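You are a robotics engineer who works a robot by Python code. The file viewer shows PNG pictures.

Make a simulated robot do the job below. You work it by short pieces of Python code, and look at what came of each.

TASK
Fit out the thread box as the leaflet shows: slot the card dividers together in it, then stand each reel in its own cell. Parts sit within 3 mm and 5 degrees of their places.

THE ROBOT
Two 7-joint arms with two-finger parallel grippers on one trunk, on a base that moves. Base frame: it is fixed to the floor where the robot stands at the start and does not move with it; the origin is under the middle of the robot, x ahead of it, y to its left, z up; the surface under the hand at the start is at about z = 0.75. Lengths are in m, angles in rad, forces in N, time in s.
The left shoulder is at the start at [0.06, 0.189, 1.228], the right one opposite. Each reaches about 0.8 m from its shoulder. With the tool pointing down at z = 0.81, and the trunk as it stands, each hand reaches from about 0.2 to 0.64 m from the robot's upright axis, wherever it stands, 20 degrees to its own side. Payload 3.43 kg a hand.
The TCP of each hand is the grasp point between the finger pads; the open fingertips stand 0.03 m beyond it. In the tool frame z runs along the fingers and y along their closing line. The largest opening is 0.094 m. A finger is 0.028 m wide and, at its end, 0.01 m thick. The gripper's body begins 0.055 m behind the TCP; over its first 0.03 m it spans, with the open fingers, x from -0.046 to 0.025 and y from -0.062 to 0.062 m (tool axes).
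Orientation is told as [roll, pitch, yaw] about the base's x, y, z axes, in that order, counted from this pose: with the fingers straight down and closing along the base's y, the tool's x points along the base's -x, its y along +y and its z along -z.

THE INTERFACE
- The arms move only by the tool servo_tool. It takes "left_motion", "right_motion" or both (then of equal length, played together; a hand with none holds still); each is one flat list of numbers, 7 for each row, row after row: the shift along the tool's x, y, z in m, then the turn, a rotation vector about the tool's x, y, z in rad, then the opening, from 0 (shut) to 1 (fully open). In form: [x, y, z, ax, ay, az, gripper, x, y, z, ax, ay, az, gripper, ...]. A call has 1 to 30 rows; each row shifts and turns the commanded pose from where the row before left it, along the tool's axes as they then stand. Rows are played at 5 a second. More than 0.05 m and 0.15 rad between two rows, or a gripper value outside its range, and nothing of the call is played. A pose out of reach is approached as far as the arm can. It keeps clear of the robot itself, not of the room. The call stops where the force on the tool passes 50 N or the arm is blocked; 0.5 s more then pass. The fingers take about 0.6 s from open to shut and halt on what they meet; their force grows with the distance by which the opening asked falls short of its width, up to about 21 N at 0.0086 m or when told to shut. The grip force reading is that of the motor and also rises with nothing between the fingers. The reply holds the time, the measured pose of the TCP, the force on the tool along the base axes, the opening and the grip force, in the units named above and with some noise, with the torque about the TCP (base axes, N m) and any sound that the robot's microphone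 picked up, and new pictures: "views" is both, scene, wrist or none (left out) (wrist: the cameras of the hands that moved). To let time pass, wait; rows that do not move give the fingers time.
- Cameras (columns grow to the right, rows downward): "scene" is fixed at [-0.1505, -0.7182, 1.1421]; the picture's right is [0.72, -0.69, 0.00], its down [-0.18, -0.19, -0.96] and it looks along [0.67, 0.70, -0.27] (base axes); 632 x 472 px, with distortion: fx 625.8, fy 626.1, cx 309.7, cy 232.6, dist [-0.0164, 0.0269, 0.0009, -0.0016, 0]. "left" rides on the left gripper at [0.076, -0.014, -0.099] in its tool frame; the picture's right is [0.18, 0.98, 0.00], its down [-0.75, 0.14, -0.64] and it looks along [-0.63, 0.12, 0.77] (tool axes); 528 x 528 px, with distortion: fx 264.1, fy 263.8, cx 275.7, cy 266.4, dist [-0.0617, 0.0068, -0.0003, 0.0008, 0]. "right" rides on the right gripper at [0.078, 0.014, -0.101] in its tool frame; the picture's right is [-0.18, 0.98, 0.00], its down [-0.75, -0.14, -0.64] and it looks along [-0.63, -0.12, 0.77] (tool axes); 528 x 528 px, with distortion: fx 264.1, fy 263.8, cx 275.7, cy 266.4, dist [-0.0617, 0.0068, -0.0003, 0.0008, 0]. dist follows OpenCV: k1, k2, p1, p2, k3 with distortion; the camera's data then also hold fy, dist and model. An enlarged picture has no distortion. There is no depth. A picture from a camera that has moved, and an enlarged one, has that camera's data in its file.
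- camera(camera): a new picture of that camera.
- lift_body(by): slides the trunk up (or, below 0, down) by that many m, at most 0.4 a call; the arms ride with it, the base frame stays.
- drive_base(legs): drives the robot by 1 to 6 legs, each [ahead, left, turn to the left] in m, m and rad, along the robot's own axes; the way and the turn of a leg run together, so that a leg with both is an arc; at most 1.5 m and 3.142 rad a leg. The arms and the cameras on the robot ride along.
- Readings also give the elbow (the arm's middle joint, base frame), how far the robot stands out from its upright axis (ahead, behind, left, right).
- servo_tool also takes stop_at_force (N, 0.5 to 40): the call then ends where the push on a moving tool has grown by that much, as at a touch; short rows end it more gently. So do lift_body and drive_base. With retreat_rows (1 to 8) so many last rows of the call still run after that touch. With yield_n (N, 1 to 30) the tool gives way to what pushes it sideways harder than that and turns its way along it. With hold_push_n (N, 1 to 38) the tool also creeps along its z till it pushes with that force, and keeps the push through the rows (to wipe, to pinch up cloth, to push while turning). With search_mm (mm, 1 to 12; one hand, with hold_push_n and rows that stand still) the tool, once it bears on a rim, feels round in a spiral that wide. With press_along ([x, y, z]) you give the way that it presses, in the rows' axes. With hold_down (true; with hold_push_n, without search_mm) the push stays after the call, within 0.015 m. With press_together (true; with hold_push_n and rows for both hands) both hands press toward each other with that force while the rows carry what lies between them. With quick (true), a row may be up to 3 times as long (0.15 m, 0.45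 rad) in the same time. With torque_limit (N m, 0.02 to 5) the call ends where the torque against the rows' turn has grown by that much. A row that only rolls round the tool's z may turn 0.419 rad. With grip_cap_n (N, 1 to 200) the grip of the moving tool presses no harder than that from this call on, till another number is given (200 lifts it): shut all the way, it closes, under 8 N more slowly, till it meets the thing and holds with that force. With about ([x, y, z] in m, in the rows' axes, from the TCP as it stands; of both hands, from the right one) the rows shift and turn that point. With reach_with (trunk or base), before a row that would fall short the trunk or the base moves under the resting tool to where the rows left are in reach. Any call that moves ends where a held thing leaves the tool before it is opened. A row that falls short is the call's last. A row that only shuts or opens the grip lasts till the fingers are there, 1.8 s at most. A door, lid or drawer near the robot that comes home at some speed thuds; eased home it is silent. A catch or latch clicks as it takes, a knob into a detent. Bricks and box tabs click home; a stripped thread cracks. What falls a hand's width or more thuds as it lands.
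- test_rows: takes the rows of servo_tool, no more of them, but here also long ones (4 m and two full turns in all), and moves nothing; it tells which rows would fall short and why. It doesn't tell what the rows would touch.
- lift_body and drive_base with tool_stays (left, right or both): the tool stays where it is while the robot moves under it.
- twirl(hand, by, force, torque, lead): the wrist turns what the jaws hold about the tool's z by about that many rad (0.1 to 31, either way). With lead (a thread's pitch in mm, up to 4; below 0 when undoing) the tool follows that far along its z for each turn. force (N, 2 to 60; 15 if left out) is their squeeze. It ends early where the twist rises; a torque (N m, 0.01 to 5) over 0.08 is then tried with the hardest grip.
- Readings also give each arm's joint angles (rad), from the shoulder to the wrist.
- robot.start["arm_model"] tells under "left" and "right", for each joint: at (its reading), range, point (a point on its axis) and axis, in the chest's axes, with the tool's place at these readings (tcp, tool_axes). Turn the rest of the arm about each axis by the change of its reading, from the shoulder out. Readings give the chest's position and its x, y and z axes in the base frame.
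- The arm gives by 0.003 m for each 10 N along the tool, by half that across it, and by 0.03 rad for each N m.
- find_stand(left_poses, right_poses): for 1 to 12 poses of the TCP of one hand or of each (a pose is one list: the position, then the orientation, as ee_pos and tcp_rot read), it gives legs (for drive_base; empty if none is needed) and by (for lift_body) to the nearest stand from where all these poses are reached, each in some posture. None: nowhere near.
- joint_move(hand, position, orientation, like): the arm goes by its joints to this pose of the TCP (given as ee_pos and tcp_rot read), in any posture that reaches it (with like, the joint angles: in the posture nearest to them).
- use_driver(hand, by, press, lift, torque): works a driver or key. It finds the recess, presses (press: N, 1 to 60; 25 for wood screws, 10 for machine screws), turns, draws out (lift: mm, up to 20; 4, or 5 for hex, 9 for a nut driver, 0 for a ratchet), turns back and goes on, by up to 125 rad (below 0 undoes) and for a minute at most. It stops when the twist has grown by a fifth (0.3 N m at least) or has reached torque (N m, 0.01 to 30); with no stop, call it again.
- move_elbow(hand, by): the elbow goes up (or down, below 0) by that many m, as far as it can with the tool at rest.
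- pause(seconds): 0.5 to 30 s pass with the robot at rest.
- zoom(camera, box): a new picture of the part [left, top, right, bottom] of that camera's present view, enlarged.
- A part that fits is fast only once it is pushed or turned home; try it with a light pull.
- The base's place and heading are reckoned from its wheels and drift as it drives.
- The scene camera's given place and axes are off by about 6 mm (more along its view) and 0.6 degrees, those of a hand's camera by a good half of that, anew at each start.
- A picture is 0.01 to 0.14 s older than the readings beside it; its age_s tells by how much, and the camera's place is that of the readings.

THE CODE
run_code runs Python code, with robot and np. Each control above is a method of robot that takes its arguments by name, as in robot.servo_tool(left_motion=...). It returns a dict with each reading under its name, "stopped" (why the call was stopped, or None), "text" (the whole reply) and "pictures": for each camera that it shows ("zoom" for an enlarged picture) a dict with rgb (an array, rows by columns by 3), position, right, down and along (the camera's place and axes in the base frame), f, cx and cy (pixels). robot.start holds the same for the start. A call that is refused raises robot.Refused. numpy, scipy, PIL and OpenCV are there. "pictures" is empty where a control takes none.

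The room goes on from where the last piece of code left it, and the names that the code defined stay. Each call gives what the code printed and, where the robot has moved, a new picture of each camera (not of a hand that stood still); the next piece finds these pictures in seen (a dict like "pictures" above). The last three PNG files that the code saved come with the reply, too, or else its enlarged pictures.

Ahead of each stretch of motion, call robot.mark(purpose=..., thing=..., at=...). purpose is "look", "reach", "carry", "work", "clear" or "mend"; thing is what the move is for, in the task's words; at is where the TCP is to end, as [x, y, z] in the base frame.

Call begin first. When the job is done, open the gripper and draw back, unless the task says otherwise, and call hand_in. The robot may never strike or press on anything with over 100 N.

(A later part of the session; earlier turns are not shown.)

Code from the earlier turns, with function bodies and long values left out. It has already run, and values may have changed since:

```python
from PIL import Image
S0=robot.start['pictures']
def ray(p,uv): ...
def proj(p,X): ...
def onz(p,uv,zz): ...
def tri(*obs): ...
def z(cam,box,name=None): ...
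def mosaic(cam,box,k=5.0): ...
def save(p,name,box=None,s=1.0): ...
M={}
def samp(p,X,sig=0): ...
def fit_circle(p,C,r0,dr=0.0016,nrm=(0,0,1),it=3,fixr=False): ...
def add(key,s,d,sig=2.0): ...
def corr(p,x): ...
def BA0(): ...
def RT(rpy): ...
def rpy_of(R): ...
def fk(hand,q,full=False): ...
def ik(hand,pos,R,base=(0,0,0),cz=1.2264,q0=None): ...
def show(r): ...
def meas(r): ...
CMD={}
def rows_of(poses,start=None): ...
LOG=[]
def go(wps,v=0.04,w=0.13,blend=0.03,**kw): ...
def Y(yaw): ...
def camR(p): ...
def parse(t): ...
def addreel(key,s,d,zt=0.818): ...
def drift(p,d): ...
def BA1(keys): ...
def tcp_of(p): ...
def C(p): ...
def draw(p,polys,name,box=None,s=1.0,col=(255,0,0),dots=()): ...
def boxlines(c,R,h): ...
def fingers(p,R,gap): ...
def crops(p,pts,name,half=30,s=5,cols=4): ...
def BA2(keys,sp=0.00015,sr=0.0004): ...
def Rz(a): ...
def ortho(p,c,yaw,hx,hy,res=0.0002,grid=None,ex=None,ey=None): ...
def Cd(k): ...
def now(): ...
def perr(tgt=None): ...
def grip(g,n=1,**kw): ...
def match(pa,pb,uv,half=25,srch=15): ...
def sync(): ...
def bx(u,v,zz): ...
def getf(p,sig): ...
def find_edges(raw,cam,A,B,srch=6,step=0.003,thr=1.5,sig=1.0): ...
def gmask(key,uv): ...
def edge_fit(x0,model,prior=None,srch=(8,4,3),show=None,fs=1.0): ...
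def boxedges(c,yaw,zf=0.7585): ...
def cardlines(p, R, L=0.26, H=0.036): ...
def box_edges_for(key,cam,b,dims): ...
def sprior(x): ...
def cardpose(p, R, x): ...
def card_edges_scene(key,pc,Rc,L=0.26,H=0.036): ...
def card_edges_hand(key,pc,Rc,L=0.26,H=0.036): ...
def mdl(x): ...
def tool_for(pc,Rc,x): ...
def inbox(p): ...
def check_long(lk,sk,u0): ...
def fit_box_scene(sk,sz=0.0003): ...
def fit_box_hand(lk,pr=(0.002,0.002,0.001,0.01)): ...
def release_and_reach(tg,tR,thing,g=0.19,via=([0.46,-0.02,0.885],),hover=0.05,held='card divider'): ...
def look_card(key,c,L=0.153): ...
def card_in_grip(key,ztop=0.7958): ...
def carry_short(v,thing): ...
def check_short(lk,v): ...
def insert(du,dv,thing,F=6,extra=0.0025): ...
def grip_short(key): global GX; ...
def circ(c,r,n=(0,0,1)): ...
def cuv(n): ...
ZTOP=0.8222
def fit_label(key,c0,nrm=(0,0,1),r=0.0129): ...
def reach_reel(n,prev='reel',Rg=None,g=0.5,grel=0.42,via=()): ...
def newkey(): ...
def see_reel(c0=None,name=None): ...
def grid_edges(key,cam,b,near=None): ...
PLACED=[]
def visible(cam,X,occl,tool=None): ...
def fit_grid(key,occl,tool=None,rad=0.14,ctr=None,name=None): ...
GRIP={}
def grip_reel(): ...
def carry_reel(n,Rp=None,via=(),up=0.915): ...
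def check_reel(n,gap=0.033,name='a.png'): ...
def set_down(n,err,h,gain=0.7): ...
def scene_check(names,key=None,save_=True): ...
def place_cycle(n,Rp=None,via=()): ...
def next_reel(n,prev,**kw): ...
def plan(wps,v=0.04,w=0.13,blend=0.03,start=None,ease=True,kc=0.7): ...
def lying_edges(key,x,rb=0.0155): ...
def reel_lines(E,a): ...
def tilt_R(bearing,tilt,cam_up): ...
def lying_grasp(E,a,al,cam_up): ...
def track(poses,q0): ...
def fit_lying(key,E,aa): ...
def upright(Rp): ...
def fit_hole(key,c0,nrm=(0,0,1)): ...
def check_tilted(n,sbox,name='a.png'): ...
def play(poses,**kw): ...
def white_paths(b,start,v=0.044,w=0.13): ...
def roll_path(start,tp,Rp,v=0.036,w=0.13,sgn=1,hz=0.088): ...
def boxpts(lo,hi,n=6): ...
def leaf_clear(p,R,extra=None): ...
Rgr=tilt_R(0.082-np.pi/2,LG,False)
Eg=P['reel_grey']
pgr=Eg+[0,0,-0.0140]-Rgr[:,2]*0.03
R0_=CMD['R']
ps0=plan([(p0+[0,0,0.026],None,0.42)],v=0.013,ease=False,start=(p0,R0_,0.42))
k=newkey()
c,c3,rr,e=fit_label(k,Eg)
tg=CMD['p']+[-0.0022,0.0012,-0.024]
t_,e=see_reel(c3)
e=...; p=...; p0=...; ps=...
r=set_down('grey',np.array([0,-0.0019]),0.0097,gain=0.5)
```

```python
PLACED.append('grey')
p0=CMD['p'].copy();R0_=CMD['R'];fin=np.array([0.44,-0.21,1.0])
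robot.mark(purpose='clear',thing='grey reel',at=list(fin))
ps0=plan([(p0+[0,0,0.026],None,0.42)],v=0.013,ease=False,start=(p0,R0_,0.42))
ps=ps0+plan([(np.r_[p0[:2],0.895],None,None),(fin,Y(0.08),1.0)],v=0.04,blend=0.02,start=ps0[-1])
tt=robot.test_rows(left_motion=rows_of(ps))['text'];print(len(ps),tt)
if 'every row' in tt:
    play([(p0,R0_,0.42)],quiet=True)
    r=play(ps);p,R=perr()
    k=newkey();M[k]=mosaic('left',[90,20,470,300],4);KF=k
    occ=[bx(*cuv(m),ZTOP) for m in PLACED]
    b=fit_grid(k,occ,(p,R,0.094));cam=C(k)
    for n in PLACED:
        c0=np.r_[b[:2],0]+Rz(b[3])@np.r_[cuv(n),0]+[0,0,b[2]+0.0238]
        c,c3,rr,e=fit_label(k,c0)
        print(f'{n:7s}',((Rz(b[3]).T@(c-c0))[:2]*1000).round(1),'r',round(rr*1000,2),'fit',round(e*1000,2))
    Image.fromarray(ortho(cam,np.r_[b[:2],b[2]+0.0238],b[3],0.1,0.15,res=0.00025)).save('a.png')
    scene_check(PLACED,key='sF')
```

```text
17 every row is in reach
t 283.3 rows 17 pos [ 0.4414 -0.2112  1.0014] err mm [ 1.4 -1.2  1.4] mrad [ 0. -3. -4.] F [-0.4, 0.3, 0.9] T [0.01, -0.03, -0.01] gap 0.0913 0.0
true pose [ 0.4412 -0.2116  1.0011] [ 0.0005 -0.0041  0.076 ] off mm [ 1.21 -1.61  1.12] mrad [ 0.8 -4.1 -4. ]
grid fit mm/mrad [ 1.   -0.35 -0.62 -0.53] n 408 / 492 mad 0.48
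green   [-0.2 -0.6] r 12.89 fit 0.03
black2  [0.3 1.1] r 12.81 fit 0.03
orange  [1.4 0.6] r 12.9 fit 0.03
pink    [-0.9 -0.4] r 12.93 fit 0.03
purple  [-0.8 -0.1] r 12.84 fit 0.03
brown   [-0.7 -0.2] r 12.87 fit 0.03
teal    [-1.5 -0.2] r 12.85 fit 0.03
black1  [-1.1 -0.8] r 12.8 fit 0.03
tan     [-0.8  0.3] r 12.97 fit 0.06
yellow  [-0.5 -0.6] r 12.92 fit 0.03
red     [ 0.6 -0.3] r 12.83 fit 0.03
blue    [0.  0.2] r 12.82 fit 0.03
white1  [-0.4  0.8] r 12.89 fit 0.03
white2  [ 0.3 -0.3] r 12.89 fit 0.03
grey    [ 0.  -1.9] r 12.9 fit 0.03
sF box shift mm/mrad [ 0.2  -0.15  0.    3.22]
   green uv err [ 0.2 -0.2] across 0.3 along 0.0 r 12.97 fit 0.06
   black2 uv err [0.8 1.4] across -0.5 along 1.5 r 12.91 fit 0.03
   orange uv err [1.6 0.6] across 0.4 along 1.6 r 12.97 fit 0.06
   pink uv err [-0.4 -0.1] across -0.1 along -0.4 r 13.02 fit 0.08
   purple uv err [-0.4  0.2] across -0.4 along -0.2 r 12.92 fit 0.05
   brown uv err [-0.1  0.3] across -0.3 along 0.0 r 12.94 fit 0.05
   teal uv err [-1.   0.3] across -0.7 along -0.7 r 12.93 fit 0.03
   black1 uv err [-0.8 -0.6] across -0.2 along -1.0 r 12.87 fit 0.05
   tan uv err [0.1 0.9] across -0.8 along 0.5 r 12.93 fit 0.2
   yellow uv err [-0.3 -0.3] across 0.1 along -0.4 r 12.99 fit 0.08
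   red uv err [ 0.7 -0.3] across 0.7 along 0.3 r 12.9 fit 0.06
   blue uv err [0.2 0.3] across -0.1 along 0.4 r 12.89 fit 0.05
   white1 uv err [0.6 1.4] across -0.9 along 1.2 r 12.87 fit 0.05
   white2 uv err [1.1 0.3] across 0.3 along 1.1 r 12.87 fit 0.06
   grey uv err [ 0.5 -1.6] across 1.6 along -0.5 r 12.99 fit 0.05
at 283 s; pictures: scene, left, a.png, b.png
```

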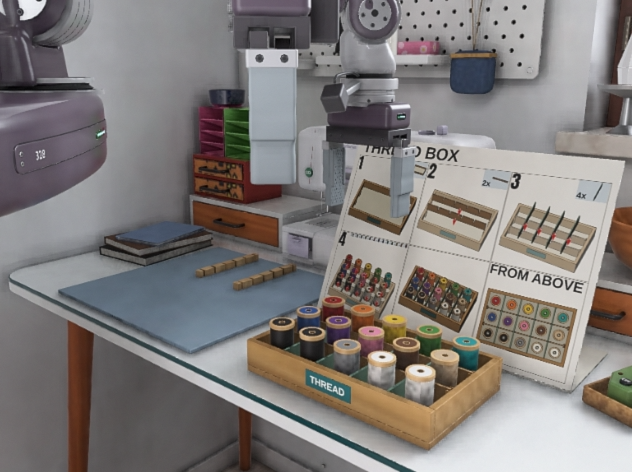

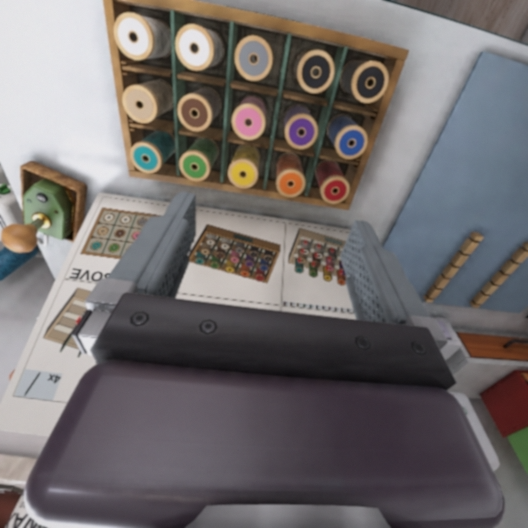

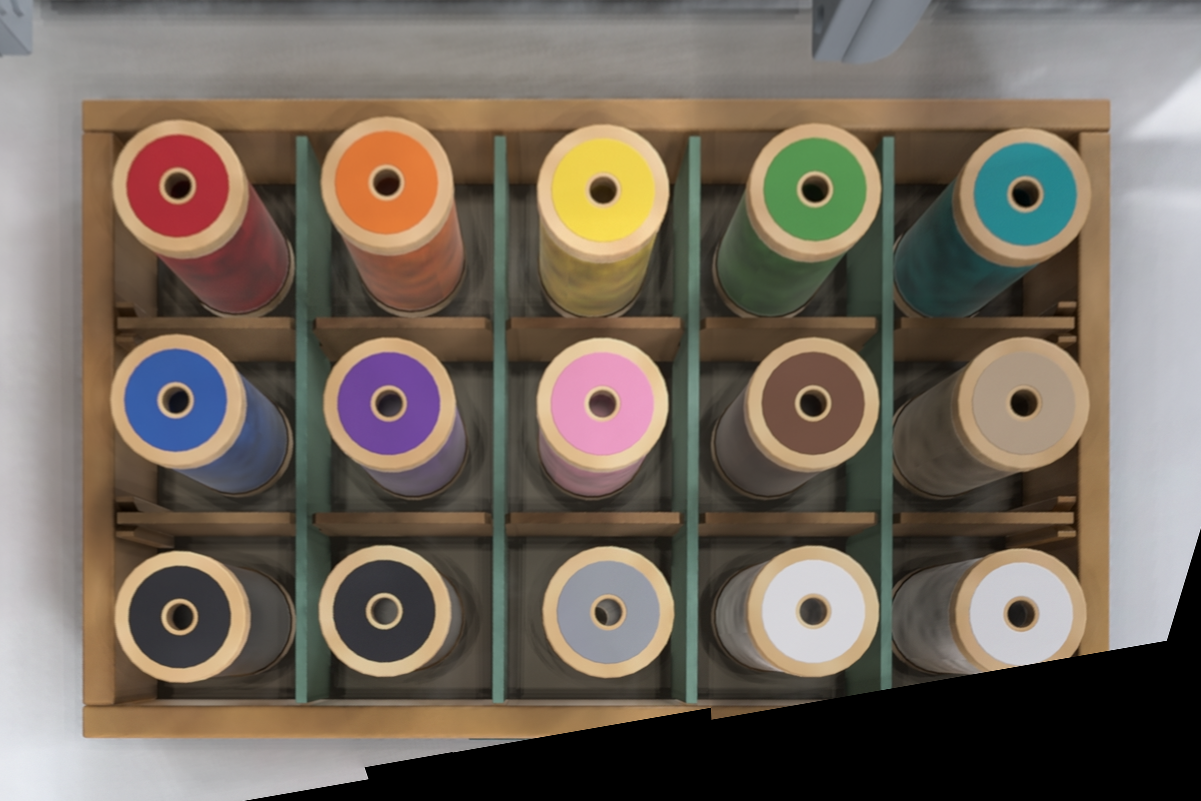

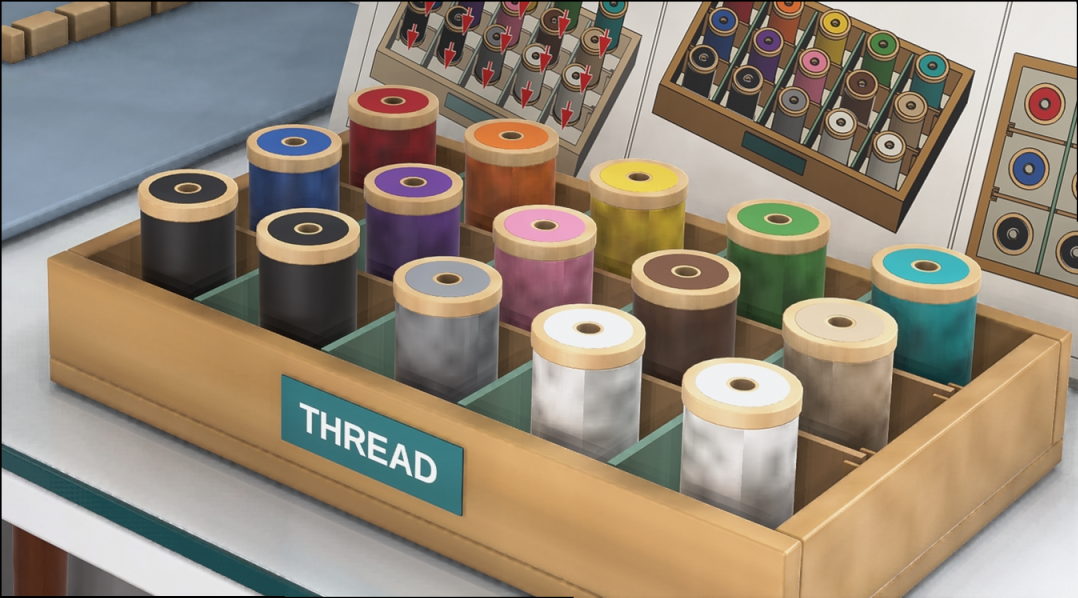

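```python
odd=set();fm=0
for _,t_ in LOG:
    d=parse(t_);fm=max(fm,np.linalg.norm(d['left_contact_force']))
    for l in t_.split('\n'):
        if not l.startswith(('clock','left_','right_','trunk','robot x','stands','chest','left joints','stopped in row')): odd.add(l)
print(odd,round(fm,1))
cur=robot.camera(camera='scene')['pictures']['scene']['rgb']
Image.fromarray(np.hstack([S0['scene']['rgb'],cur])).save('a.png')
cam=C('s27');g=[('x',0)]
b=z('scene',[325,335,425,410],'b.png')
```

```text
set() 4.5
at 283 s; pictures: a.png, b.png
```

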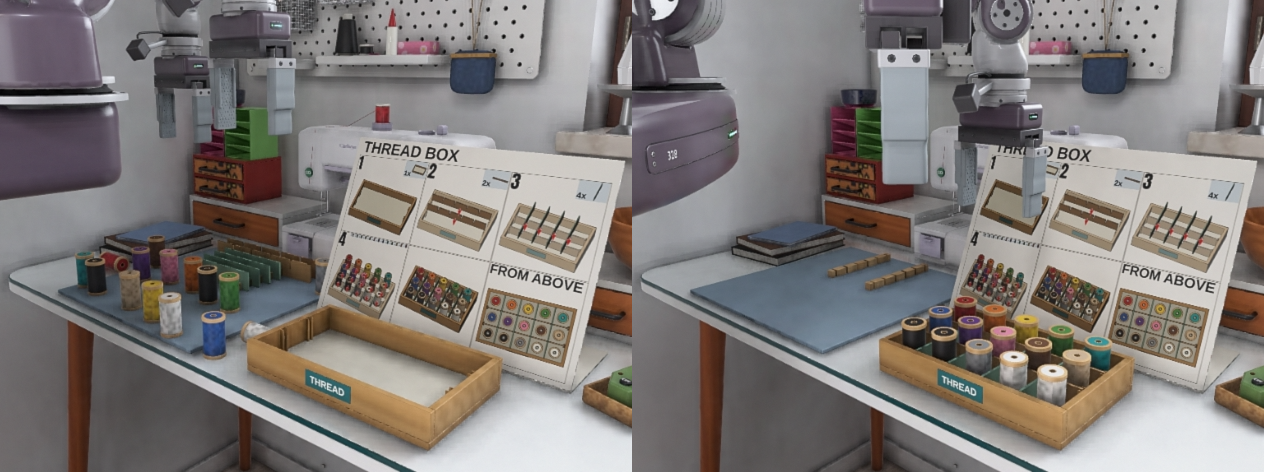

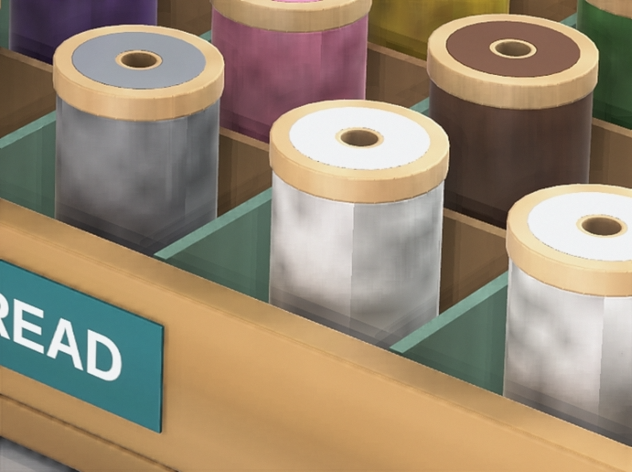

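Request:
hand_in()

```text
Handed in.
```

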